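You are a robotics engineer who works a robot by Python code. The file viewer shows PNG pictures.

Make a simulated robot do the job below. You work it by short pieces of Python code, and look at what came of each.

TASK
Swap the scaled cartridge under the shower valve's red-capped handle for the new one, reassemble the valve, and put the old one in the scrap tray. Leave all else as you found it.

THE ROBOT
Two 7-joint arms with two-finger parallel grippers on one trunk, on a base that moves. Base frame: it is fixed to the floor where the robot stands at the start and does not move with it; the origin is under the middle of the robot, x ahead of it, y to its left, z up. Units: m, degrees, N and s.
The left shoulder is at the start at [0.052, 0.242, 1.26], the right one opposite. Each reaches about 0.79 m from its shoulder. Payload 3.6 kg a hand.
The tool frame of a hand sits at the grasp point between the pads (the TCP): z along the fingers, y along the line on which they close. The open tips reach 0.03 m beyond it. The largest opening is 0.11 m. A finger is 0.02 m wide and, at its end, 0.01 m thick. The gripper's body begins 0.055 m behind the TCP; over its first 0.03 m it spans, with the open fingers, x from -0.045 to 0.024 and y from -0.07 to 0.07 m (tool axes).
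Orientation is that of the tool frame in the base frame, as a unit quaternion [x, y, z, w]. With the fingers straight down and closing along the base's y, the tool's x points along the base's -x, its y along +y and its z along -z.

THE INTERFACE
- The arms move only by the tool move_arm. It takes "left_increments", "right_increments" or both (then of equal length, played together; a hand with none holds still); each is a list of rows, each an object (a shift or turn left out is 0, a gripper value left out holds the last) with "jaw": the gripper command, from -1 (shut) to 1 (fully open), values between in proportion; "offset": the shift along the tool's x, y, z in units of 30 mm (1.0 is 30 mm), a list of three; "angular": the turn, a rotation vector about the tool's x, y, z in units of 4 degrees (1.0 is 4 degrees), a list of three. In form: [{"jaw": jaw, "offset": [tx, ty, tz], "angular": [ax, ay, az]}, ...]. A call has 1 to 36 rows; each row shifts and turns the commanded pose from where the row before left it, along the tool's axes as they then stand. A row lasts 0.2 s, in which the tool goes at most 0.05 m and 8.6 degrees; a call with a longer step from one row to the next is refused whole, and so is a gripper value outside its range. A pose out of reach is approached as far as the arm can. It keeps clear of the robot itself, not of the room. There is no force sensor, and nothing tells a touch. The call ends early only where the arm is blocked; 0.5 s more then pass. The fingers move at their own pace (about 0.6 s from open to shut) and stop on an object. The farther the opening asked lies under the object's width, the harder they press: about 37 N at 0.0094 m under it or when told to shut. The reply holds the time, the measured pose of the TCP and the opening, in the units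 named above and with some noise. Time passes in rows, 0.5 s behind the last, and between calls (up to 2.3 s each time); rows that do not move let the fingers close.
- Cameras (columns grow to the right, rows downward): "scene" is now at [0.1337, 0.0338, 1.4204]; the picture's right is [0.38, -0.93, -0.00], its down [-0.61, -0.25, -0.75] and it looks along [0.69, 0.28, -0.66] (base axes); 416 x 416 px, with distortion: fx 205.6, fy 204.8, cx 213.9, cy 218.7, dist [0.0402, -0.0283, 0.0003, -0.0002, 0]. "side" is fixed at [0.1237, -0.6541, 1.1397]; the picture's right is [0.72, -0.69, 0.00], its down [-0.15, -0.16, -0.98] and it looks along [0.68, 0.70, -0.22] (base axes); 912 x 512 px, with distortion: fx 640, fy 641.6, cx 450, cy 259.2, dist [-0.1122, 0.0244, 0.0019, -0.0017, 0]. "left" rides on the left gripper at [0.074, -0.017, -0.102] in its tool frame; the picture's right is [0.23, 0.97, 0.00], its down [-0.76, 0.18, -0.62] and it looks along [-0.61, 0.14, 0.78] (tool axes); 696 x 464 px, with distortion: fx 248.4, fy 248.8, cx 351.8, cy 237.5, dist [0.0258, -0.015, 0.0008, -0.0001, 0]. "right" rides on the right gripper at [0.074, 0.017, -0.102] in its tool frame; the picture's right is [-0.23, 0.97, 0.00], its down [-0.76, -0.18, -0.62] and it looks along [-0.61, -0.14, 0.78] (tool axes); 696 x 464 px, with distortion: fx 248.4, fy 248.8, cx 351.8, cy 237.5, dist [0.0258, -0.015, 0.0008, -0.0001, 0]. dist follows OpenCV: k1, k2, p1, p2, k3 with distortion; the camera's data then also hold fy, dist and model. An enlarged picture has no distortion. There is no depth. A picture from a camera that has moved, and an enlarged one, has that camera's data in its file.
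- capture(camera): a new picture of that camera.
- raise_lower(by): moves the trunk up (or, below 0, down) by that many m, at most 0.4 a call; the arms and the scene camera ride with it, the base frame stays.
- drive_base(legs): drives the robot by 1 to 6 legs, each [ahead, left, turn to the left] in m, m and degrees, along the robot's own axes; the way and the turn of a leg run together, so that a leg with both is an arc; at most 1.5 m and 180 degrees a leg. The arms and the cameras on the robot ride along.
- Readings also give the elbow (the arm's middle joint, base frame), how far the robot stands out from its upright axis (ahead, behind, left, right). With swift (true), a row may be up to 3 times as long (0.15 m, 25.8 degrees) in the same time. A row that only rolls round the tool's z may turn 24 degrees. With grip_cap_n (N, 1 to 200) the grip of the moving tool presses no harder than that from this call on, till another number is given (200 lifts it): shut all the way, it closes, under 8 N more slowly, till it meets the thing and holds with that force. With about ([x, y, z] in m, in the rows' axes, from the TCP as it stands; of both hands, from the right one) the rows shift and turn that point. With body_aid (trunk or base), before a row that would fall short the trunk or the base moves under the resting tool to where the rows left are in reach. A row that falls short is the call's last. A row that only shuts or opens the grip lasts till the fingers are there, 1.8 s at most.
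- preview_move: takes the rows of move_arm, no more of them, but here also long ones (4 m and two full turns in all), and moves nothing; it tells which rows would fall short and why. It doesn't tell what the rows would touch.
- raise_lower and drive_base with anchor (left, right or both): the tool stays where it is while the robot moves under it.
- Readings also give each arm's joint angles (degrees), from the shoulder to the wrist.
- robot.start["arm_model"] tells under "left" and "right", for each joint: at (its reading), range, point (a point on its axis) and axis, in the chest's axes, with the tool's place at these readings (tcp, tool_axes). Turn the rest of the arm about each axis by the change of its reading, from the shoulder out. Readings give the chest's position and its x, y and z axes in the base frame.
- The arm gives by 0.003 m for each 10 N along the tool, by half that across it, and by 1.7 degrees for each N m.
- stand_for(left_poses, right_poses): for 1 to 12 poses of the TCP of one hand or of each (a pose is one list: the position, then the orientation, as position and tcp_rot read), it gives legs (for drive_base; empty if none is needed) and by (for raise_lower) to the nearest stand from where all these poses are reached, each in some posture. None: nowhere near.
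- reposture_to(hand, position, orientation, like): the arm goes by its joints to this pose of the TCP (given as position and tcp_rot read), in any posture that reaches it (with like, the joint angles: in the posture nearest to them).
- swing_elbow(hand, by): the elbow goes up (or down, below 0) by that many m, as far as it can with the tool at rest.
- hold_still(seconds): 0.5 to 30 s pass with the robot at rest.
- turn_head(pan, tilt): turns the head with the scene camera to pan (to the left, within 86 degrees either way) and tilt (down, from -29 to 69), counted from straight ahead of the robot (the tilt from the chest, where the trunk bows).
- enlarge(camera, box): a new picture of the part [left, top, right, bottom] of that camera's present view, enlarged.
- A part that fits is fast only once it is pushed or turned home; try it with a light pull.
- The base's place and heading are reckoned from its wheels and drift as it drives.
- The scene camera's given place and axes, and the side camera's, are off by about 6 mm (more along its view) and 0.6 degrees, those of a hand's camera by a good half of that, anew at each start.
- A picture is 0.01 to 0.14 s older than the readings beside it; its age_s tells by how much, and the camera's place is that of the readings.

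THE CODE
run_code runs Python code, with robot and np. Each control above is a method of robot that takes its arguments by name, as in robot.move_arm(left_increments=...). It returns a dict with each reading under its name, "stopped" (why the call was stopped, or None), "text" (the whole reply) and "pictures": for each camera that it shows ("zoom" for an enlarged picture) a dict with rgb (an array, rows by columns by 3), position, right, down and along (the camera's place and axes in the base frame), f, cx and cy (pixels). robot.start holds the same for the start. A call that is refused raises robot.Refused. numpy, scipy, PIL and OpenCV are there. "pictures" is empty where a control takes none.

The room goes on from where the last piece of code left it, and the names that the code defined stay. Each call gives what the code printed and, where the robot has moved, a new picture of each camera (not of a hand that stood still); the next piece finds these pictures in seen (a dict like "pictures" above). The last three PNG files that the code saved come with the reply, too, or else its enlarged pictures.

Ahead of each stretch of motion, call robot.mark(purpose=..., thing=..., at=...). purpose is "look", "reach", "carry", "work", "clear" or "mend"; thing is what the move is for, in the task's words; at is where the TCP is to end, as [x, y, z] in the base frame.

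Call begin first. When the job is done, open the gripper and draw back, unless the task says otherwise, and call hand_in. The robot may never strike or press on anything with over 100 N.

Request:
begin()

```text
The code runs in /workdir/runs/start0.
time_s: 0.0
left_position: [0.4853, 0.2418, 1.0235]
left_tcp_rot: [-0.001, 1.0, 0.0, 0.0]
left_opening: 0.1099
left_joint angles: [68.8, 43.4, -61.8, 98.7, 117.6, -127.1, 94.0]
left_elbow: [0.2782, 0.4378, 1.1632]
right_position: [0.4753, -0.006, 1.0234]
right_tcp_rot: [0.0, 1.0, 0.0, 0.001]
right_opening: 0.1099
right_joint angles: [97.6, 10.1, -101.9, 83.7, -114.6, 94.3, -135.3]
right_elbow: [0.3626, -0.2714, 1.2679]
trunk travel left (down, up): [-0.375, 0.388]
robot x, y, heading: [-0.0042, -0.0036, 0.1]
stands out: [0.539, 0.273, 0.514, 0.334]
chest position: [0.0322, 0.0006, 1.2614]
chest axes: [[0.996, 0.0, -0.0892], [0.0, 1.0, -0.0001], [0.0892, 0.0001, 0.996]]
head pan, tilt: [22.3, 41.5]
at 0 s; pictures: scene, right, left, side
```

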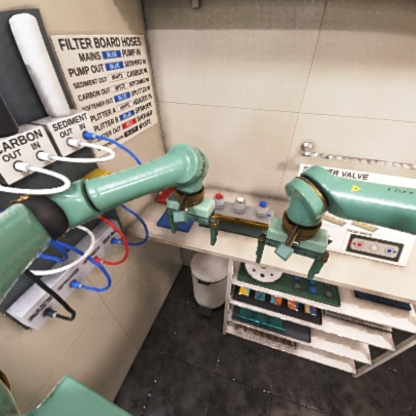

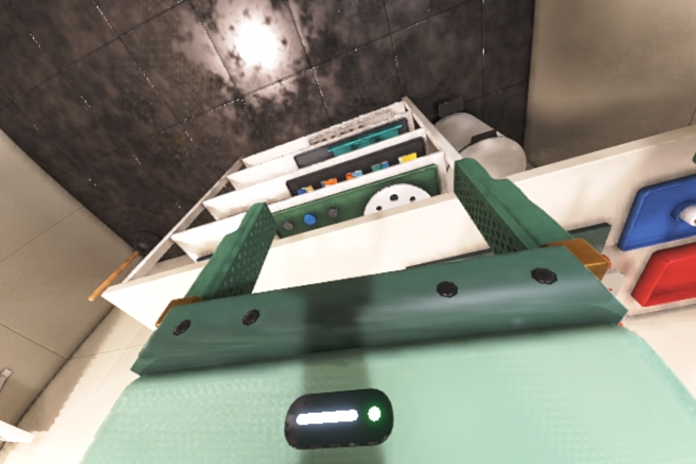

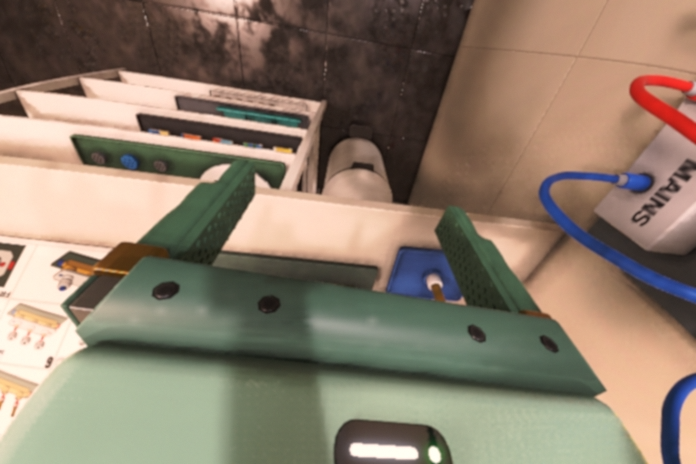

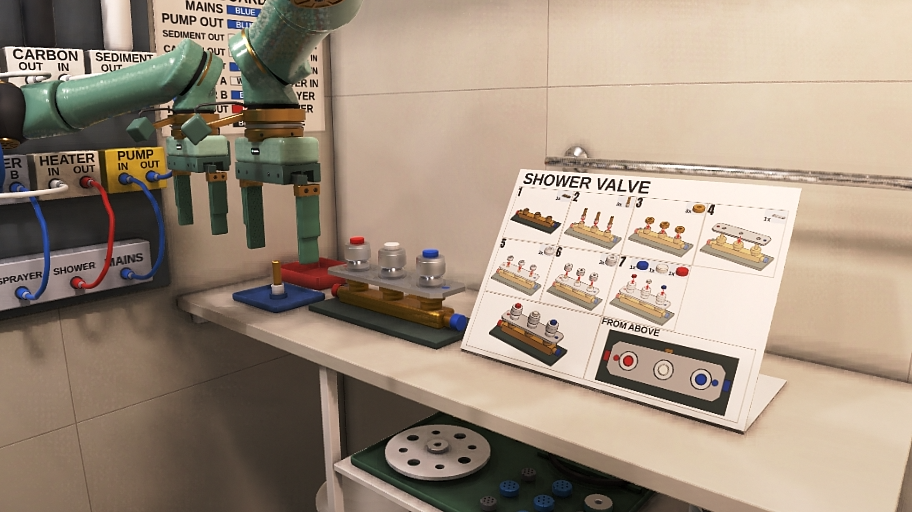

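```python
from PIL import Image
print(robot.start.keys())
print(robot.start['arm_model'])
def sv(p,name):
    Image.fromarray(np.asarray(p['rgb']).astype(np.uint8)).save(name)
r=robot.enlarge(camera='side',box=[460,160,810,440]); sv(r['pictures']['zoom'],'a.png')
print(r['text'])
print({k:v for k,v in r['pictures']['zoom'].items() if k!='rgb'}, r['pictures']['zoom']['rgb'].shape)
r=robot.enlarge(camera='side',box=[220,210,480,360]); sv(r['pictures']['zoom'],'b.png')
r=robot.enlarge(camera='scene',box=[140,160,300,280]); sv(r['pictures']['zoom'],'c.png')
```

```text
dict_keys(['stopped', 'text', 'time_s', 'left_position', 'left_tcp_rot', 'left_opening', 'left_joint angles', 'left_elbow', 'right_position', 'right_tcp_rot', 'right_opening', 'right_joint angles', 'right_elbow', 'trunk travel left (down, up)', 'robot x, y, heading', 'stands out', 'chest position', 'chest axes', 'head pan, tilt', 'pictures', 'arm_model'])
{'left': {'at': [68.79, 43.41, -61.8, 98.71, 117.62, -127.06, 94.01], 'range': [[-66.0, 170.0], [-23.0, 147.0], [-147.0, 147.0], [2.0, 144.0], [-164.0, 164.0], [-164.0, 164.0], [-172.0, 172.0]], 'point': [[0.0193, 0.1735, 0.0002], [0.0193, 0.2416, 0.0002], [0.0827, 0.3059, -0.0243], [0.2521, 0.4373, -0.0751], [0.3324, 0.3864, -0.0579], [0.4547, 0.2421, -0.0072], [0.4596, 0.2421, -0.062]], 'axis': [[0.0, -1.0, -0.0001], [0.3613, -0.0001, 0.9325], [-0.6773, -0.6873, 0.2623], [-0.0156, -0.3431, -0.9392], [-0.6244, 0.737, -0.2588], [-0.9052, 0.0595, 0.4208], [-0.0896, 0.0002, 0.996]], 'slides': [False, False, False, False, False, False, False], 'tcp': [0.4717, 0.242, -0.1964], 'tool_axes': [[-0.996, -0.0012, -0.0896], [-0.0012, 1.0, -0.0003], [0.0896, -0.0002, -0.996]]}, 'right': {'at': [97.61, 10.09, -101.91, 83.73, -114.56, 94.33, -135.32], 'range': [[-66.0, 170.0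], [-23.0, 147.0], [-147.0, 147.0], [2.0, 144.0], [-164.0, 164.0], [-164.0, 164.0], [-172.0, 172.0]], 'point': [[0.0193, -0.1738, 0.0002], [0.0193, -0.2419, 0.0002], [0.1106, -0.2583, 0.0124], [0.3295, -0.2684, 0.0357], [0.385, -0.1901, 0.0248], [0.4443, -0.0063, -0.0078], [0.4492, -0.0062, -0.0625]], 'axis': [[0.0, -1.0, -0.0001], [0.133, 0.0001, -0.9911], [0.9758, -0.1751, 0.1309], [-0.0943, 0.203, 0.9746], [0.3026, 0.9385, -0.1662], [-0.5616, 0.6163, -0.5521], [0.0895, 0.0009, -0.996]], 'slides': [False, False, False, False, False, False, False], 'tcp': [0.4613, -0.0061, -0.197], 'tool_axes': [[-0.996, 0.0001, -0.0895], [0.0, 1.0, 0.0009], [0.0895, 0.0009, -0.996]]}}
1.76 times; it has an f, cx and cy of its own
{'position': array([ 0.1237, -0.6541,  1.1397]), 'right': array([ 0.72  , -0.6939,  0.    ]), 'down': array([-0.15  , -0.1556, -0.9764]), 'along': array([ 0.6775,  0.703 , -0.2161]), 'f': 1126.5, 'cx': 114.9, 'cy': 182.3, 'age_s': 0.059} (514, 912, 3)
at 0 s; pictures: a.png, b.png, c.png
```

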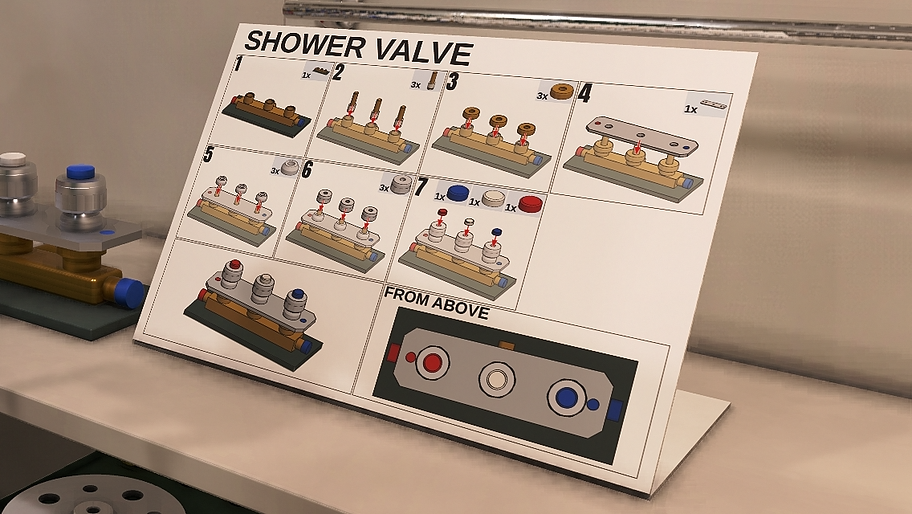

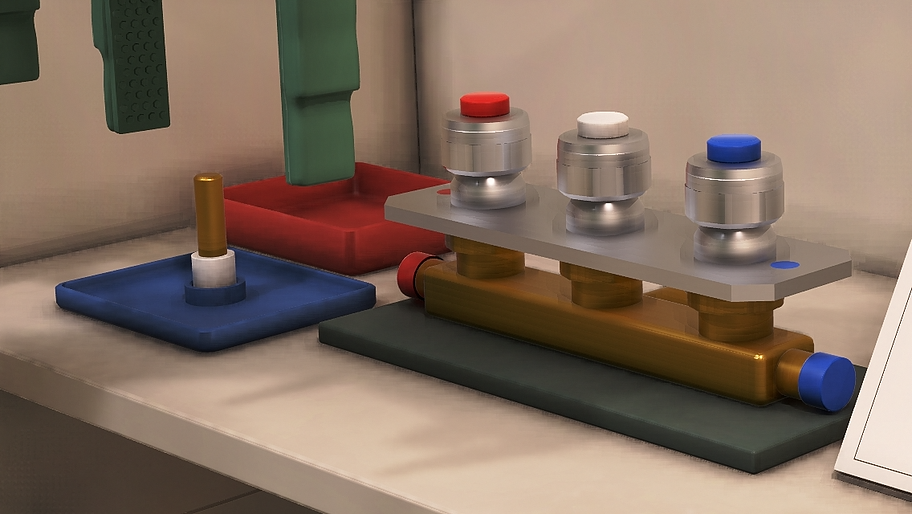

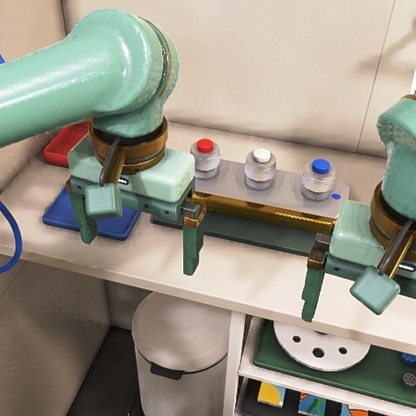

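```python
r=robot.enlarge(camera='side',box=[500,180,640,260]); sv(r['pictures']['zoom'],'a.png')
r=robot.enlarge(camera='side',box=[620,190,800,280]); sv(r['pictures']['zoom'],'b.png')
r=robot.enlarge(camera='side',box=[485,235,705,335]); sv(r['pictures']['zoom'],'c.png')
```

```text
at 0 s; pictures: a.png, b.png, c.png
```

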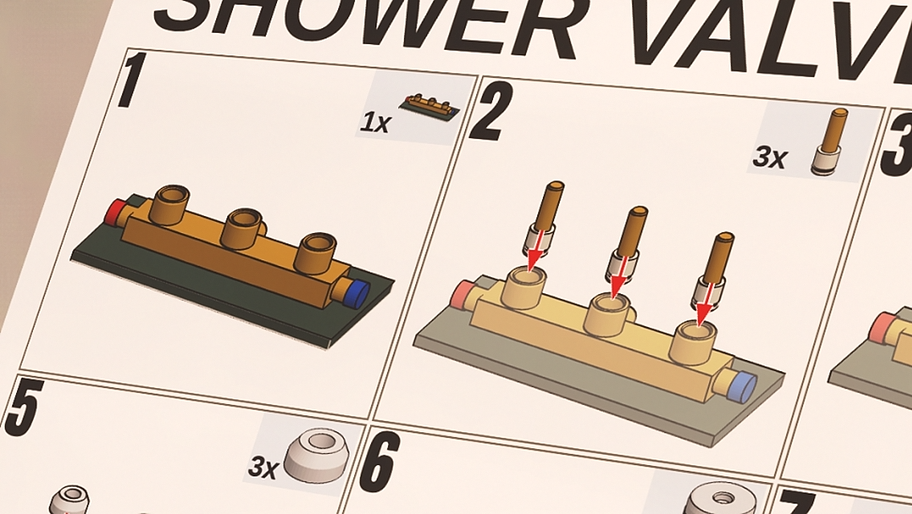

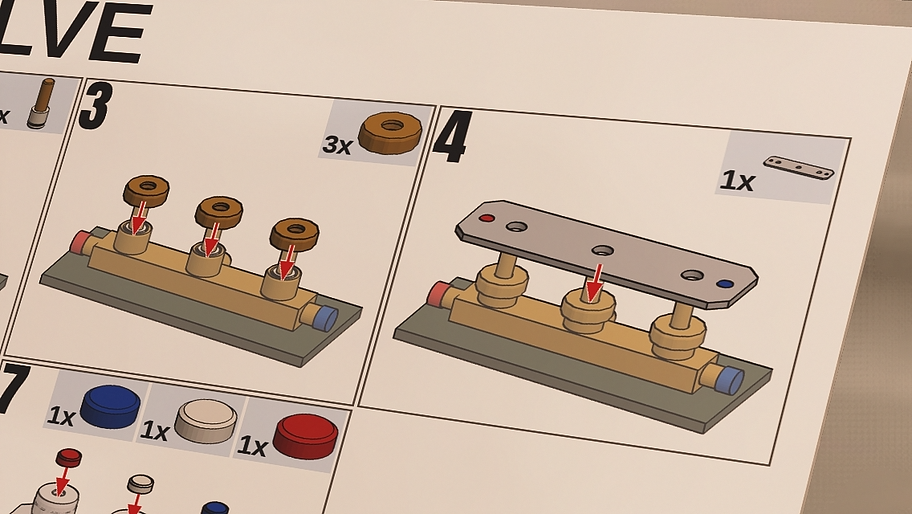

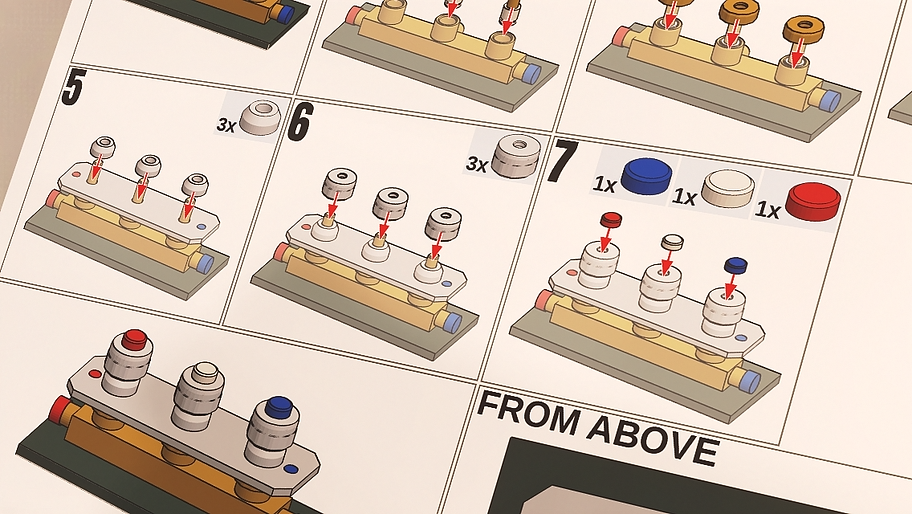

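```python
import cv2
from scipy.spatial.transform import Rotation as Rot
Z={}
def zoom(cam,box,name):
    r=robot.enlarge(camera=cam,box=box); p=r['pictures']['zoom']; sv(p,name+'.png'); Z[name]=p; return p
def ray(p,u,v):
    fx=p['f']; fy=p.get('fy',fx)
    if p.get('dist') is not None:
        K=np.array([[fx,0,p['cx']],[0,fy,p['cy']],[0,0,1.]])
        x,y=cv2.undistortPoints(np.array([[[u,v]]],float),K,np.array(p['dist'],float))[0,0]
    else:
        x=(u-p['cx'])/fx; y=(v-p['cy'])/fy
    d=np.array(p['right'])*x+np.array(p['down'])*y+np.array(p['along'])
    return np.array(p['position'],float), d/np.linalg.norm(d)
def onz(p,u,v,z):
    o,d=ray(p,u,v); return o+d*(z-o[2])/d[2]
def proj(p,X):
    X=np.atleast_2d(X)-np.array(p['position'])
    c=np.stack([X@np.array(p['right']),X@np.array(p['down']),X@np.array(p['along'])],1)
    fx=p['f']; fy=p.get('fy',fx)
    K=np.array([[fx,0,p['cx']],[0,fy,p['cy']],[0,0,1.]])
    D=np.array(p['dist'],float) if p.get('dist') is not None else np.zeros(5)
    return cv2.projectPoints(c,np.zeros(3),np.zeros(3),K,D)[0][:,0]
def tri(obs):
    A=np.zeros((3,3));b=np.zeros(3);rs=[]
    for p,u,v in obs:
        o,d=ray(p,u,v); M=np.eye(3)-np.outer(d,d); A+=M;b+=M@o; rs.append((o,M))
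    X=np.linalg.solve(A,b)
    return X,[float(np.linalg.norm(M@(X-o))) for o,M in rs]
for k,p in robot.start['pictures'].items(): print(k,{a:b for a,b in p.items() if a!='rgb'})
zoom('side',[320,225,480,345],'s1')
zoom('scene',[200,185,280,245],'h1')
zoom('side',[225,245,355,325],'s2')
```

```text
scene {'position': array([0.1337, 0.0338, 1.4204]), 'right': array([ 3.797e-01, -9.251e-01, -1.000e-04]), 'down': array([-0.6131, -0.2516, -0.7489]), 'along': array([ 0.6927,  0.2844, -0.6627]), 'f': 205.6, 'cx': 213.9, 'cy': 218.7, 'fy': 204.8, 'dist': array([ 0.0402, -0.0283,  0.0003, -0.0002,  0.    ]), 'model': 'radial', 'age_s': 0.047}
right {'position': array([0.4009, 0.0108, 1.1266]), 'right': array([0.2254, 0.9743, 0.0011]), 'down': array([ 0.7631, -0.1772,  0.6216]), 'along': array([ 0.6058, -0.1392, -0.7833]), 'f': 248.4, 'cx': 351.8, 'cy': 237.5, 'fy': 248.8, 'dist': array([ 0.0258, -0.015 ,  0.0008, -0.0001,  0.    ]), 'model': 'radial', 'age_s': 0.048}
left {'position': array([0.4116, 0.2254, 1.1249]), 'right': array([-2.282e-01,  9.736e-01, -2.000e-04]), 'down': array([0.7612, 0.1786, 0.6235]), 'along': array([ 0.6071,  0.1422, -0.7818]), 'f': 248.4, 'cx': 351.8, 'cy': 237.5, 'fy': 248.8, 'dist': array([ 0.0258, -0.015 ,  0.0008, -0.0001,  0.    ]), 'model': 'radial', 'age_s': 0.019}
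side {'position': array([ 0.1237, -0.6541,  1.1397]), 'right': array([ 0.72  , -0.6939,  0.    ]), 'down': array([-0.15  , -0.1556, -0.9764]), 'along': array([ 0.6775,  0.703 , -0.2161]), 'f': 640.0, 'cx': 450.0, 'cy': 259.2, 'fy': 641.6, 'dist': array([-0.1122,  0.0244,  0.0019, -0.0017,  0.    ]), 'model': 'radial', 'age_s': 0.059}
at 0 s; pictures: s1.png, h1.png, s2.png
```

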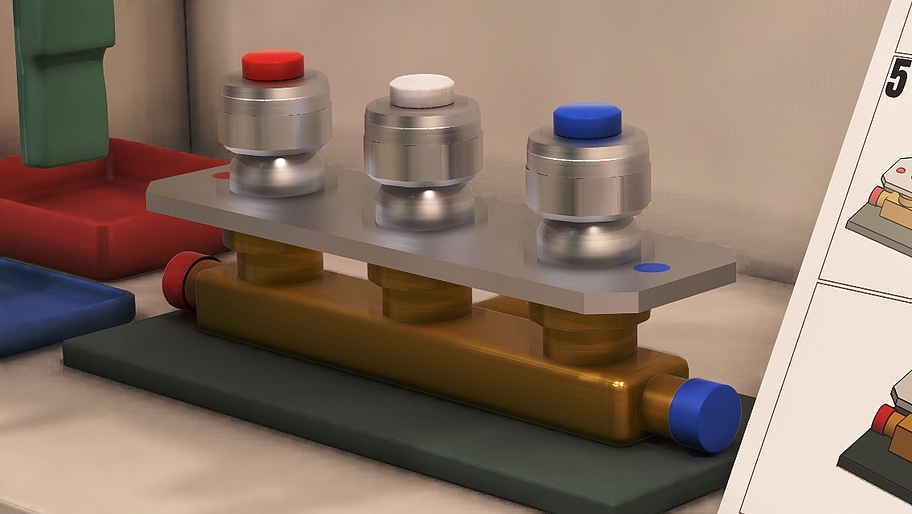

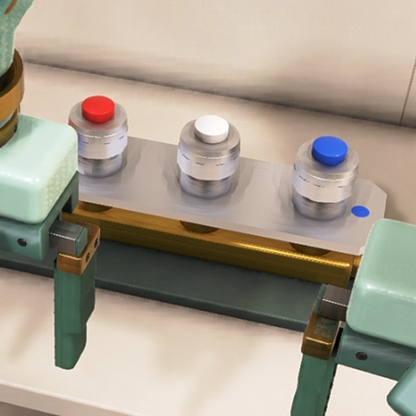

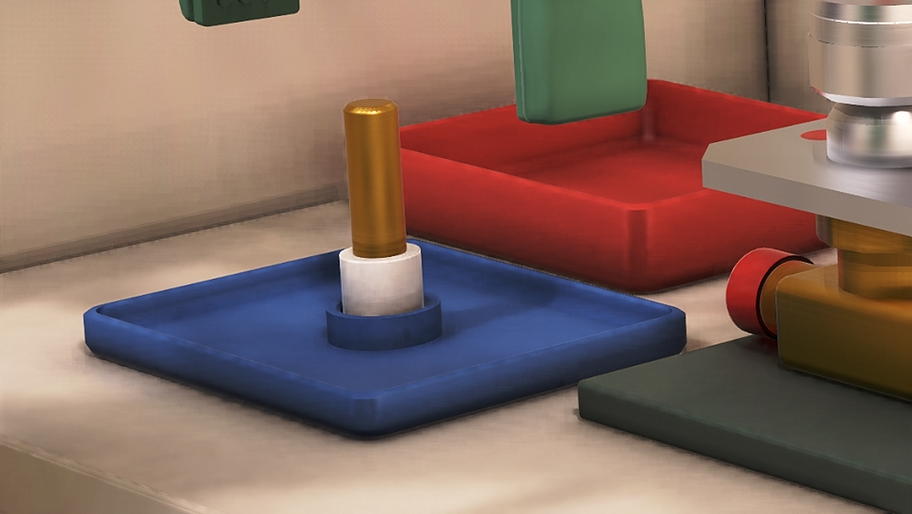

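```python
s1,h1,s2=Z['s1'],Z['h1'],Z['s2']
caps={}
for n,a,b in [('red',(273,55),(98,105)),('white',(422,80),(211,124)),('blue',(587,109),(329,147))]:
    X,e=tri([(s1,*a),(h1,*b)]); caps[n]=X; print(n,X.round(4),np.round(e,4))
X,e=tri([(s1,651,268),(h1,360,211)]); print('blue dot',X.round(4),e)
print(np.linalg.norm(caps['red']-caps['white']),np.linalg.norm(caps['blue']-caps['white']))
zoom('scene',[130,170,230,250],'h2')
zoom('scene',[260,170,416,300],'h3')
zoom('left',[340,200,580,360],'l1')
```

```text
red [0.7926 0.2825 0.9274] [0.0001 0.0001]
white [0.8001 0.1914 0.9286] [0.0003 0.0003]
blue [0.8062 0.1002 0.9289] [0.0003 0.0003]
blue dot [0.8093 0.0677 0.8727] [0.00025336587412836623, 0.0002533658741284492]
0.09139211080874625 0.09143185446509122
at 0 s; pictures: h2.png, h3.png, l1.png
```

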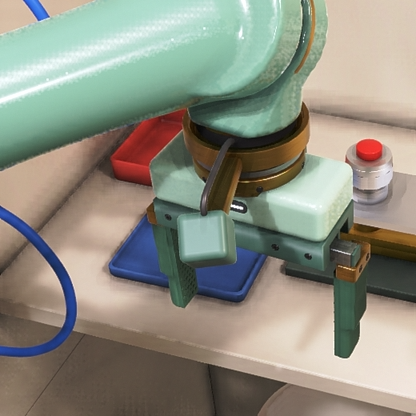

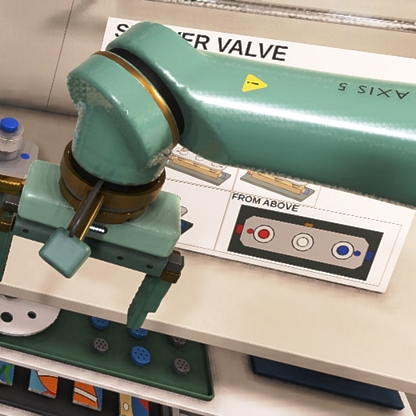

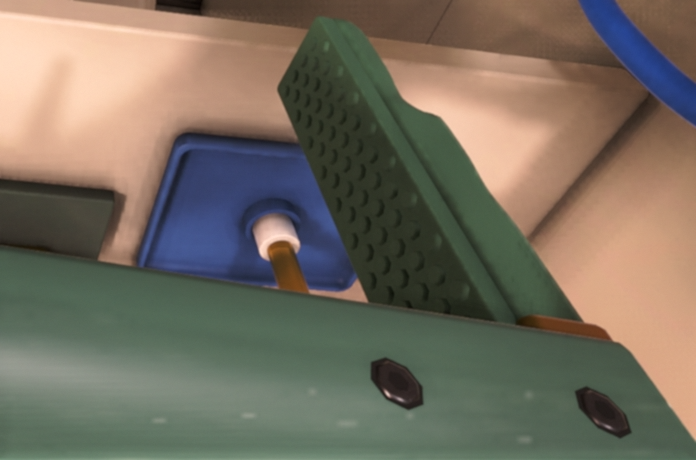

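```python
h2,h3,l1=Z['h2'],Z['h3'],Z['l1']
def T(n,*o):
    X,e=tri(list(o)); print(n,X.round(4),np.round(e,4)); return X
T('base corner FL top',(s2,580,381),(h2,286,263),(l1,116,192))
T('base corner FL top sc+side',(s2,580,381),(h2,286,263))
T('blue FR top',(s2,363,402),(h2,239,294),(l1,180,137))
T('blue FR top',(s2,363,402),(h2,239,294))
T('blue FL top',(s2,88,311),(h2,110,263))
T('blue BR top',(s2,682,309),(l1,141,264))
T('new cart white top',(s2,381,254),(l1,280,243))
T('red tray FL top',(s2,400,140),(h2,113,157))
zb=0.80
for z in (0.79,0.80,0.81):
  print(z)
  for n,p,u,v in [('blueFRbot',s2,363,438),('baseFLbot',s2,580,417),('redFRbot',s2,640,293),('baseFRtop',s1,590,513)]:
    print('  ',n,onz(p,u,v,z).round(4))
# vertical profile along an axis
def prof(p,axis_xy,u,v):
    o,d=ray(p,u,v); t=((np.array(axis_xy)-o[:2])@d[:2])/(d[:2]@d[:2]); X=o+t*d; 
    n=np.array([d[1],-d[0]]);n/=np.linalg.norm(n)
    return round(float((X[:2]-axis_xy)@n),4),round(float(X[2]),4)
ax=caps['blue'][:2]
for n,u,v in [('cap L top',553,110),('cap R top',622,110),('cap L bot',553,131),('handle top L',527,139),('handle top R',648,139),('hand wide L',525,165),('hand wide R',651,165),('hand bot L',526,207),('hand bot R',650,207),('neck L',545,220),('sleeve L',537,238),('sleeve R',641,238),('sleeve bot L',537,257),('nut L',530,316),('nut R',651,316),('boss L',543,335),('boss R',637,335),('boss bot L',543,354)]:
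    print(n,prof(s1,ax,u,v))
```

```text
base corner FL top [0.7242 0.3488 0.8008] [0.0009 0.0032 0.0041]
base corner FL top sc+side [0.7265 0.3496 0.8015] [0.0011 0.0011]
blue FR top [0.6672 0.3727 0.8012] [0.0012 0.0013 0.0018]
blue FR top [0.6689 0.3745 0.8007] [0.0005 0.0005]
blue FL top [0.6575 0.5231 0.8006] [0.0003 0.0003]
blue BR top [0.7819 0.3846 0.8035] [0.0017 0.0017]
new cart white top [0.7218 0.4568 0.8193] [0.0004 0.0004]
red tray FL top [0.8176 0.6222 0.8095] [0.0041 0.0041]
0.79
   blueFRbot [0.6692 0.3754 0.79  ]
   baseFLbot [0.7251 0.35   0.79  ]
   redFRbot [0.8129 0.4558 0.79  ]
   baseFRtop [0.7648 0.054  0.79  ]
0.8
   blueFRbot [0.6536 0.346  0.8   ]
   baseFLbot [0.7079 0.3213 0.8   ]
   redFRbot [0.7932 0.424  0.8   ]
   baseFRtop [0.7465 0.0337 0.8   ]
0.81
   blueFRbot [0.638  0.3165 0.81  ]
   baseFLbot [0.6907 0.2926 0.81  ]
   redFRbot [0.7735 0.3923 0.81  ]
   baseFRtop [0.7281 0.0135 0.81  ]
cap L top (-0.0127, 0.9289)
cap R top (0.0135, 0.9288)
cap L bot (-0.0128, 0.9208)
handle top L (-0.0227, 0.9178)
handle top R (0.0234, 0.9175)
hand wide L (-0.0235, 0.9077)
hand wide R (0.0245, 0.9074)
hand bot L (-0.0233, 0.8912)
hand bot R (0.0241, 0.8909)
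neck L (-0.0161, 0.886)
sleeve L (-0.0193, 0.8789)
sleeve R (0.0206, 0.8786)
sleeve bot L (-0.0194, 0.8714)
nut L (-0.0223, 0.8479)
nut R (0.0244, 0.8475)
boss L (-0.0174, 0.8402)
boss R (0.019, 0.8399)
boss bot L (-0.0174, 0.8326)
at 0 s; pictures: none, as the robot has not moved
```

```python
zoom('side',[0,130,240,340],'s3')
zoom('scene',[0,120,170,330],'h4')
zoom('left',[460,0,696,300],'l2')
```

```text
at 0 s; pictures: s3.png, h4.png, l2.png
```

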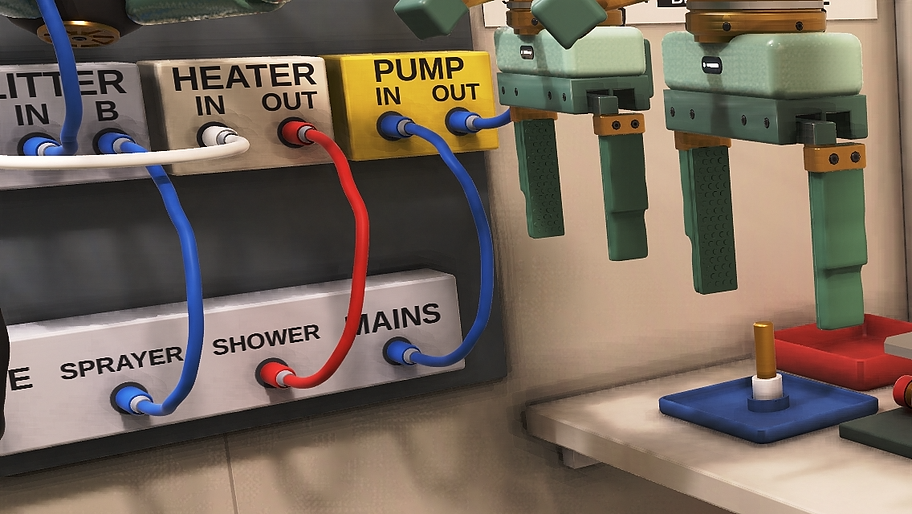

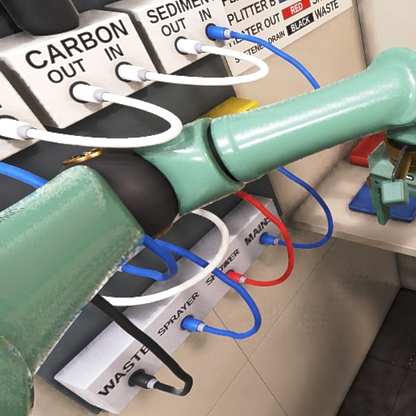

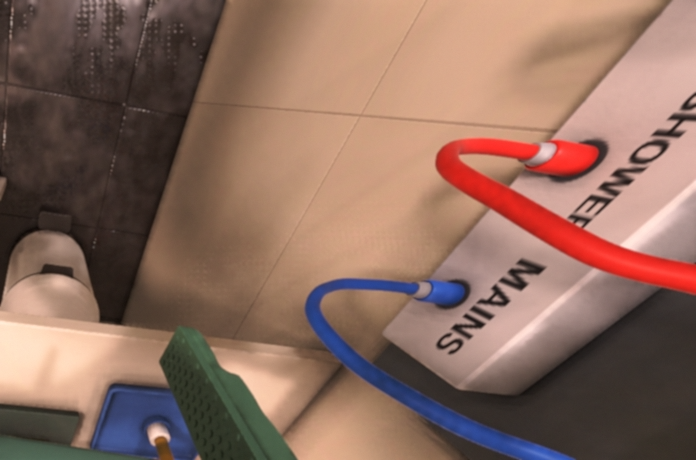

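```python
s3,h4,l2=Z['s3'],Z['h4'],Z['l2']
P0=robot.start['pictures']
T('mains port',(s3,397,350),(h4,264,239),(l2,455,292))
T('shower port',(s3,271,373),(h4,230,277),(l2,592,156))
T('sprayer port',(s3,126,398),(h4,188,323))
T('mains collar',(s3,412,356),(h4,276,241),(l2,424,290))
T('bench FL corner',(s3,528,408),(l2,338,362))
print('hose blue extreme', tri([(s3,487,270),(h4,331,225)]))
print('hose red extreme', tri([(s3,362,230),(h4,292,250)]))
sd=P0['side']; sc=P0['scene']
for n,u,v in [('edge',180,299),('edge',330,357),('edge',500,424),('edge',700,500),('back',820,365),('back',470,287),('sheetFL',461,349),('sheetFR',744,430),('sheet back',786,381)]:
    print(n,onz(sd,u,v,0.79).round(3))
for n,u,v in [('edge',20,314),('edge',200,354),('edge',400,402)]:
    print(n,onz(h2,u,v,0.79).round(3))
for n,u,v in [('back',60,66),('back',240,102),('back',410,135)]:
    print(n,onz(h1,u,v,0.79).round(3))
T('sheet TL',(sd,521,170),(h3,108,17))
for n,u,v in [('red FR top',636,207),('red FL top',400,137),('red BL top',652,81)]:
    print(n,onz(s2,u,v,0.815).round(3))
print(prof(s2,[0.8129,0.4558],636,207))
axn=np.array([0.7218,0.4568])
for n,u,v in [('stem L top',344,106),('stem R top',398,106),('stem L bot',352,253),('stem R bot',406,251),('white L',340,256),('white R',422,253),('ring L',326,305),('ring R',441,303),('ring bot L',328,338)]:
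    print(n,prof(s2,axn,u,v))
```

```text
mains port [0.462  0.5604 0.8706] [0.0051 0.0022 0.0063]
shower port [0.3722 0.5497 0.8731] [0.0075 0.0023 0.0091]
sprayer port [0.2869 0.5448 0.867 ] [0.0023 0.0023]
mains collar [0.4664 0.538  0.8691] [0.0044 0.0022 0.0061]
bench FL corner [0.5845 0.6349 0.7825] [0.0028 0.0028]
hose blue extreme (array([0.48345659, 0.40560105, 0.94815464]), [0.00307603468717902, 0.003076034687179269])
hose red extreme (array([0.40087721, 0.39896692, 0.98417372]), [0.008043170961066819, 0.008043170961066612])
edge [0.576 0.595 0.79 ]
edge [0.62  0.121 0.79 ]
edge [ 0.643 -0.2    0.79 ]
edge [ 0.659 -0.441  0.79 ]
back [ 1.115 -0.42   0.79 ]
back [1.062 0.259 0.79 ]
sheetFL [0.786 0.009 0.79 ]
sheetFR [ 0.831 -0.415  0.79 ]
sheet back [ 1.016 -0.402  0.79 ]
edge [0.568 0.572 0.79 ]
edge [0.59  0.377 0.79 ]
edge [0.609 0.178 0.79 ]
back [1.028 0.416 0.79 ]
back [1.036 0.219 0.79 ]
back [1.045 0.05  0.79 ]
sheet TL [0.9202 0.007  1.0596] [0.0016 0.0016]
red FR top [0.821 0.469 0.815]
red FL top [0.817 0.614 0.815]
red BL top [0.931 0.631 0.815]
(-0.0, 0.8188)
stem L top (-0.0079, 0.8669)
stem R top (0.008, 0.8659)
stem L bot (-0.0083, 0.8205)
stem R bot (0.0078, 0.82)
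white L (-0.0119, 0.8198)
white R (0.0126, 0.819)
ring L (-0.0169, 0.8046)
ring R (0.0174, 0.8027)
ring bot L (-0.0169, 0.794)
at 0 s; pictures: none, as the robot has not moved
```

```python
def onx(p,u,v,x):
    o,d=ray(p,u,v); return o+d*(x-o[0])/d[0]
for x in (0.46,0.47,0.48):
    print(x,onx(l2,310,305,x).round(3),onx(s3,488,270,x).round(3),onx(h4,331,222,x).round(3))
for x in (0.37,0.38,0.39):
    print(x,onx(s3,362,230,x).round(3),onx(h4,292,250,x).round(3))
def ony(p,u,v,y):
    o,d=ray(p,u,v); return o+d*(y-o[1])/d[1]
print('sed in',ony(h4,213,32,0.56).round(3),'sed out',ony(h4,183,45,0.555).round(3),'carb in',ony(h4,126,71,0.55).round(3),'pump out',ony(s3,459,121,0.56).round(3))
for x in (0.46,0.48,0.5,0.52): print('upper blue hose',onx(h4,318,88,x).round(3))
for x in (0.36,0.38,0.40): print('white hose',onx(h4,268,70,x).round(3))
YAW=4.3
def Rdown(yaw): return Rot.from_euler('z',yaw,degrees=True)*Rot.from_quat([0,1,0,0])
q=list(Rdown(YAW).as_quat()); q90=list(Rdown(YAW+90).as_quat())
L=[[0.793,0.283,0.87]+q,[0.806,0.1,0.90]+q,[0.806,0.1,0.99]+q,[0.722,0.457,0.86]+q,[0.87,0.54,0.87]+q,[0.67,0.1,0.82]+q,[0.66,0.3,0.82]+q]
print(robot.stand_for(left_poses=L))
print(robot.stand_for(left_poses=L,right_poses=[[0.8,0.19,0.89]+q90,[0.8,0.19,0.95]+q90]))
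r=robot.preview_move(left_increments=[{'offset':[-3,0,0]}]); print(r)
```

```text
0.46 [0.46  0.366 0.976] [0.46  0.327 0.964] [0.46  0.382 0.982]
0.47 [0.47  0.395 0.945] [0.47  0.356 0.958] [0.47  0.393 0.969]
0.48 [0.48  0.425 0.914] [0.48  0.385 0.953] [0.48  0.403 0.955]
0.37 [0.37  0.256 1.008] [0.37  0.367 1.021]
0.38 [0.38  0.293 1.002] [0.38  0.381 1.004]
0.39 [0.39  0.33  0.997] [0.39  0.395 0.987]
sed in [0.524 0.56  1.22 ] sed out [0.473 0.555 1.222] carb in [0.394 0.55  1.221] pump out [0.53  0.56  1.041]
upper blue hose [0.46  0.341 1.21 ]
upper blue hose [0.48  0.36  1.197]
upper blue hose [0.5   0.379 1.184]
upper blue hose [0.52  0.398 1.171]
white hose [0.36  0.293 1.281]
white hose [0.38  0.316 1.268]
white hose [0.4   0.339 1.256]
{'stopped': None, 'text': 'legs: [[0.3, 0.075, 0.0], [0.0, 0.0, -15.0]]\nby: -0.1', 'legs': [[0.3, 0.075, 0.0], [0.0, 0.0, -15.0]], 'by': -0.1, 'pictures': {}}
{'stopped': None, 'text': 'legs: [[0.3, 0.075, 0.0], [0.0, 0.0, 15.0]]\nby: -0.3', 'legs': [[0.3, 0.075, 0.0], [0.0, 0.0, 15.0]], 'by': -0.3, 'pictures': {}}
{'stopped': None, 'text': 'every row is in reach', 'every row is in reach': '', 'pictures': {}}
at 0 s; pictures: scene, side
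```

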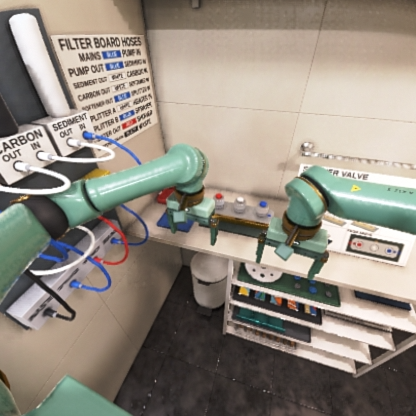

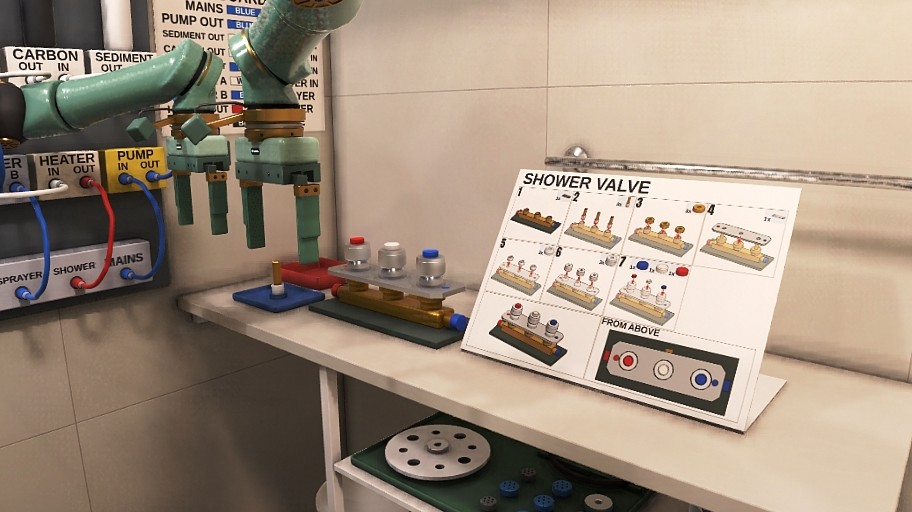

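```python
zoom('side',[0,0,260,200],'s4')
zoom('scene',[0,90,160,250],'h5')
zoom('scene',[170,230,416,416],'h6')
```

```text
at 0 s; pictures: s4.png, h5.png, h6.png
```

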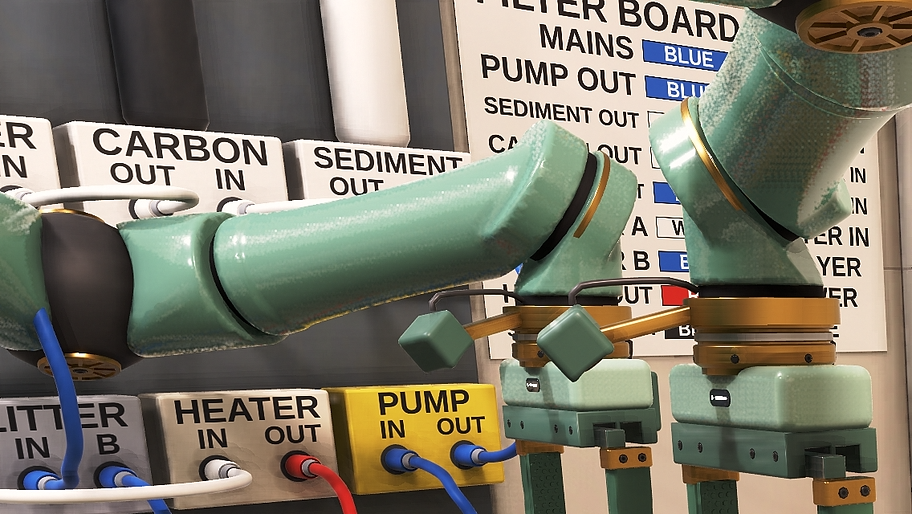

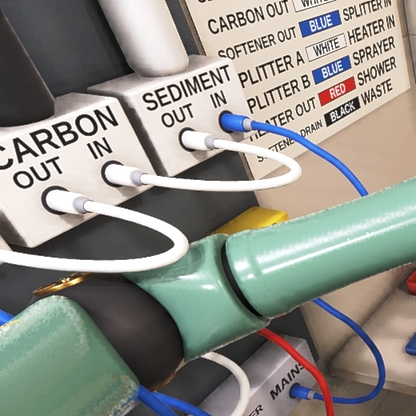

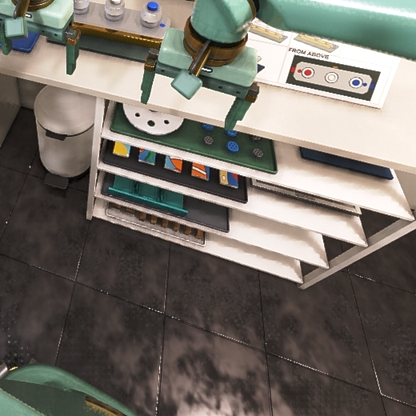

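```python
h6=Z['h6']
print('leg',onz(h6,89,219,0).round(3),onz(h6,301,288,0).round(3),'pedal',onz(h6,56,185,0.02).round(3))
for z in (0.15,0.25,0.35): print(z,onz(h6,135,414,z).round(3),onz(h6,75,380,z).round(3),onz(h6,25,364,z).round(3))
AM=robot.start['arm_model']
def fk(hand,qd):
    m=AM[hand]; Rm=np.eye(3); t=np.zeros(3); pts=[]
    for i in range(7):
        p=np.array(m['point'][i]); a=np.array(m['axis'][i]); a=a/np.linalg.norm(a)
        pts.append(Rm@p+t)
        Ri=Rot.from_rotvec(a*np.radians(qd[i]-m['at'][i])).as_matrix()
        t=Rm@(p-Ri@p)+t; Rm=Rm@Ri
    return Rm@np.array(m['tcp'])+t, Rm@np.array(m['tool_axes']).T, np.array(pts)
def chestT(x,y,hd,dz=0):
    Rz=Rot.from_euler('z',hd,degrees=True).as_matrix()
    C=np.array(robot.start['chest axes']).T
    return Rz@C, Rz@np.array([0.0364,0.004,1.2614+dz])+np.array([x,y,0])
Cc=np.array(robot.start['chest axes']).T; cp=np.array(robot.start['chest position'])
for h in ('left','right'):
    p,R_,pts=fk(h,AM[h]['at']); print((Cc@p+cp).round(4),(Cc@R_).round(3),(pts@Cc.T+cp).round(3))
from scipy.optimize import least_squares
def ik(hand,pos,R,q0,CT,wel=None):
    C,c=CT; rng=np.array(AM[hand]['range'])
    def f(q):
        p,Rm,pts=fk(hand,q); e=[(C@p+c-pos)*100, Rot.from_matrix(C@Rm@R.as_matrix().T).as_rotvec()*30,(q-q0)*0.0005]
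        if wel is not None: e.append([((C@pts[3]+c)[2]-wel)*1.0])
        return np.concatenate(e)
    s=least_squares(f,np.clip(q0,rng[:,0]+.1,rng[:,1]-.1),bounds=(rng[:,0],rng[:,1]))
    p,Rm,pts=fk(hand,s.x); return s.x,np.linalg.norm(C@p+c-pos),C@pts[3]+c
def chain(hand,CT,poses,q0=None,verbose=True):
    q=np.array(AM[hand]['at']) if q0 is None else q0
    C,c=CT; p,Rm,_=fk(hand,q); p=C@p+c; Rp=Rot.from_matrix(C@Rm)
    for n,pos,yaw in poses:
        pos=np.array(pos); R=Rdown(yaw); rv=(R*Rp.inv()).as_rotvec()
        for s in np.linspace(0,1,7)[1:]:
            q,e,el=ik(hand,p+(pos-p)*s,Rot.from_rotvec(rv*s)*Rp,q,CT)
        p=pos;Rp=R
        if verbose: print('  ',n,q.round(0),'err %.3f'%e,'elbow',el.round(3))
    return q
LP=[('red',[0.793,0.283,0.92],YAW),('park',[0.66,0.3,0.82],YAW),('blue',[0.806,0.1,0.99],YAW),('park',[0.68,0.05,0.82],YAW),('cart',[0.793,0.283,0.88],YAW),('tray',[0.865,0.53,0.875],YAW+20),('new',[0.722,0.457,0.87],YAW)]
for st in [(0.30,-0.04,-10),(0.30,-0.05,-15),(0.30,0.0,0),(0.3,-0.08,-20)]:
  for dz in (0,-0.1):
    print(st,dz); chain('left',chestT(*st,dz),LP)
```

```text
leg [0.618 0.161 0.   ] [ 0.688 -0.583  0.   ] pedal [0.682 0.33  0.02 ]
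0.15 [ 0.189 -0.113  0.15 ] [0.187 0.047 0.15 ] [0.164 0.182 0.15 ]
0.25 [ 0.185 -0.101  0.25 ] [0.183 0.046 0.25 ] [0.162 0.171 0.25 ]
0.35 [ 0.181 -0.09   0.35 ] [0.179 0.045 0.35 ] [0.159 0.159 0.35 ]
[0.4845 0.2426 1.0237] [[-1.    -0.001  0.   ]
 [-0.001  1.    -0.   ]
 [-0.    -0.    -1.   ]] [[0.051 0.174 1.26 ]
 [0.051 0.242 1.26 ]
 [0.112 0.306 1.23 ]
 [0.277 0.438 1.164]
 [0.358 0.387 1.174]
 [0.484 0.243 1.214]
 [0.484 0.243 1.159]]
[ 0.4741 -0.0055  1.024 ] [[-1.     0.     0.   ]
 [ 0.     1.     0.001]
 [-0.     0.001 -1.   ]] [[ 0.051 -0.173  1.26 ]
 [ 0.051 -0.241  1.26 ]
 [ 0.143 -0.258  1.264]
 [ 0.364 -0.268  1.268]
 [ 0.418 -0.189  1.252]
 [ 0.474 -0.006  1.214]
 [ 0.474 -0.006  1.159]]
(0.3, -0.04, -10) 0
   red [  44.   65.  -52.   99.  100. -101.   74.] err 0.000 elbow [0.554 0.441 1.152]
   park [ 21.  76. -58. 114.  76. -71.  76.] err 0.000 elbow [0.492 0.476 1.166]
   blue [  66.   42.  -65.  101.  112. -122.  109.] err 0.000 elbow [0.65  0.342 1.149]
   park [  42.   36.  -72.  107.   78. -104.  113.] err 0.000 elbow [0.59  0.322 1.049]
   cart [ 44.  63. -58.  95.  95. -93.  70.] err 0.000 elbow [0.558 0.435 1.143]
   tray [ 65.  47. -51.  11.  96. -86.  19.] err 0.005 elbow [0.638 0.366 1.159]
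   new [ 59.  44.  -1.   2.  56. -94.  -6.] err 0.100 elbow [0.632 0.37  1.152]
(0.3, -0.04, -10) -0.1
   red [  58.   70.  -53.  106.  117. -116.   84.] err 0.000 elbow [0.559 0.453 1.095]
   park [ 36.  88. -62. 127.  91. -79.  80.] err 0.000 elbow [0.483 0.493 1.133]
   blue [  83.   44.  -70.  103.  130. -129.  117.] err 0.000 elbow [0.667 0.346 1.118]
   park [  57.   41.  -76.  120.   97. -115.  127.] err 0.000 elbow [0.63  0.335 1.006]
   cart [  57.   69.  -59.  104.  110. -106.   79.] err 0.000 elbow [0.558 0.451 1.089]
   tray [  66.   62.  -53.   39.  106. -104.   41.] err 0.000 elbow [0.597 0.424 1.093]
   new [ 45.  96. -63. 100. 113. -79.  42.] err 0.000 elbow [0.459 0.499 1.172]
(0.3, -0.05, -15) 0
   red [ 40.  76. -53. 103. 101. -91.  71.] err 0.000 elbow [0.563 0.441 1.187]
   park [ 20.  84. -64. 115.  73. -59.  77.] err 0.000 elbow [0.523 0.463 1.206]
   blue [  63.   52.  -63.  107.  112. -118.  109.] err 0.000 elbow [0.657 0.347 1.159]
   park [  39.   44.  -72.  112.   77. -100.  115.] err 0.000 elbow [0.608 0.325 1.063]
   cart [ 40.  73. -59.  99.  96. -84.  68.] err 0.000 elbow [0.569 0.433 1.174]
   tray [ 60.  54. -54.  11. 104. -85.  17.] err 0.002 elbow [0.649 0.358 1.159]
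   new [ 53.  50.  21.   2.  42. -94. -10.] err 0.101 elbow [0.637 0.37  1.154]
(0.3, -0.05, -15) -0.1
   red [  53.   81.  -53.  109.  117. -106.   79.] err 0.000 elbow [0.558 0.451 1.126]
   park [ 38.  97. -71. 129.  87. -67.  77.] err 0.000 elbow [0.499 0.475 1.176]
   blue [  81.   54.  -68.  109.  131. -128.  118.] err 0.000 elbow [0.673 0.35  1.121]
   park [  54.   49.  -75.  126.   96. -111.  128.] err 0.000 elbow [0.643 0.337 1.018]
   cart [ 54.  80. -61. 108. 110. -97.  75.] err 0.000 elbow [0.561 0.448 1.12 ]
   tray [  61.   71.  -57.   42.  113. -100.   39.] err 0.000 elbow [0.6   0.422 1.104]
   new [ 47. 104. -72. 101. 115. -70.  35.] err 0.000 elbow [0.472 0.478 1.204]
(0.3, 0.0, 0) 0
   red [  54.   43.  -57.   91.   99. -113.   79.] err 0.000 elbow [0.551 0.442 1.113]
   park [ 32.  56. -59. 109.  79. -92.  80.] err 0.000 elbow [0.457 0.489 1.091]
   blue [  70.   20.  -67.   86.  109. -125.  106.] err 0.000 elbow [0.633 0.329 1.141]
   park [  47.   18.  -76.   94.   79. -108.  109.] err 0.000 elbow [0.564 0.314 1.036]
   cart [  53.   42.  -62.   86.   93. -104.   74.] err 0.000 elbow [0.55  0.436 1.105]
   tray [ 70.  32. -51.  11.  87. -87.  26.] err 0.009 elbow [0.615 0.39  1.16 ]
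   new [ 67.  27.  -7.   2.  49. -94.   3.] err 0.097 elbow [0.615 0.386 1.154]
(0.3, 0.0, 0) -0.1
   red [  67.   47.  -60.   97.  117. -126.   92.] err 0.000 elbow [0.566 0.457 1.065]
   park [  43.   63.  -59.  122.   96. -105.   90.] err 0.000 elbow [0.466 0.513 1.04 ]
   blue [  85.   22.  -71.   88.  127. -131.  115.] err 0.000 elbow [0.652 0.337 1.115]
   park [  61.   21.  -79.  106.   99. -118.  125.] err 0.000 elbow [0.608 0.33  0.994]
   cart [  64.   47.  -62.   95.  109. -118.   86.] err 0.000 elbow [0.561 0.455 1.051]
   tray [  74.   42.  -54.   34.   98. -107.   45.] err 0.000 elbow [0.591 0.439 1.086]
   new [  52.   74.  -56.   99.  109. -101.   58.] err 0.000 elbow [0.447 0.539 1.096]
(0.3, -0.08, -20) 0
   red [ 37.  89. -59. 104. 103. -75.  62.] err 0.000 elbow [0.571 0.414 1.241]
   park [ 22.  93. -76. 114.  70. -43.  73.] err 0.000 elbow [0.553 0.422 1.25 ]
   blue [  59.   66.  -62.  113.  111. -111.  104.] err 0.000 elbow [0.652 0.345 1.183]
   park [ 36.  56. -72. 118.  74. -92. 114.] err 0.000 elbow [0.622 0.321 1.093]
   cart [ 37.  85. -63. 100.  98. -70.  61.] err 0.000 elbow [0.579 0.408 1.22 ]
   tray [ 53.  62. -57.  11. 115. -83.  11.] err 0.010 elbow [0.654 0.334 1.16 ]
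   new [ 23. 100. -74.  87. 121. -42.  14.] err 0.000 elbow [0.544 0.425 1.286]
(0.3, -0.08, -20) -0.1
   red [ 52.  96. -59. 110. 117. -92.  68.] err 0.000 elbow [0.549 0.424 1.175]
   park [ 44. 108. -85. 128.  86. -55.  67.] err 0.000 elbow [0.503 0.433 1.213]
   blue [  77.   68.  -64.  115.  132. -126.  114.] err 0.000 elbow [0.663 0.346 1.127]
   park [  50.   62.  -73.  132.   92. -104.  125.] err 0.000 elbow [0.645 0.335 1.045]
   cart [ 51.  93. -65. 109. 111. -85.  65.] err 0.000 elbow [0.556 0.421 1.164]
   tray [ 61.  76. -63.  32. 120. -96.  27.] err 0.000 elbow [0.623 0.379 1.114]
   new [ 51. 111. -83.  96. 121. -63.  23.] err 0.000 elbow [0.484 0.435 1.223]
at 0 s; pictures: none, as the robot has not moved
```

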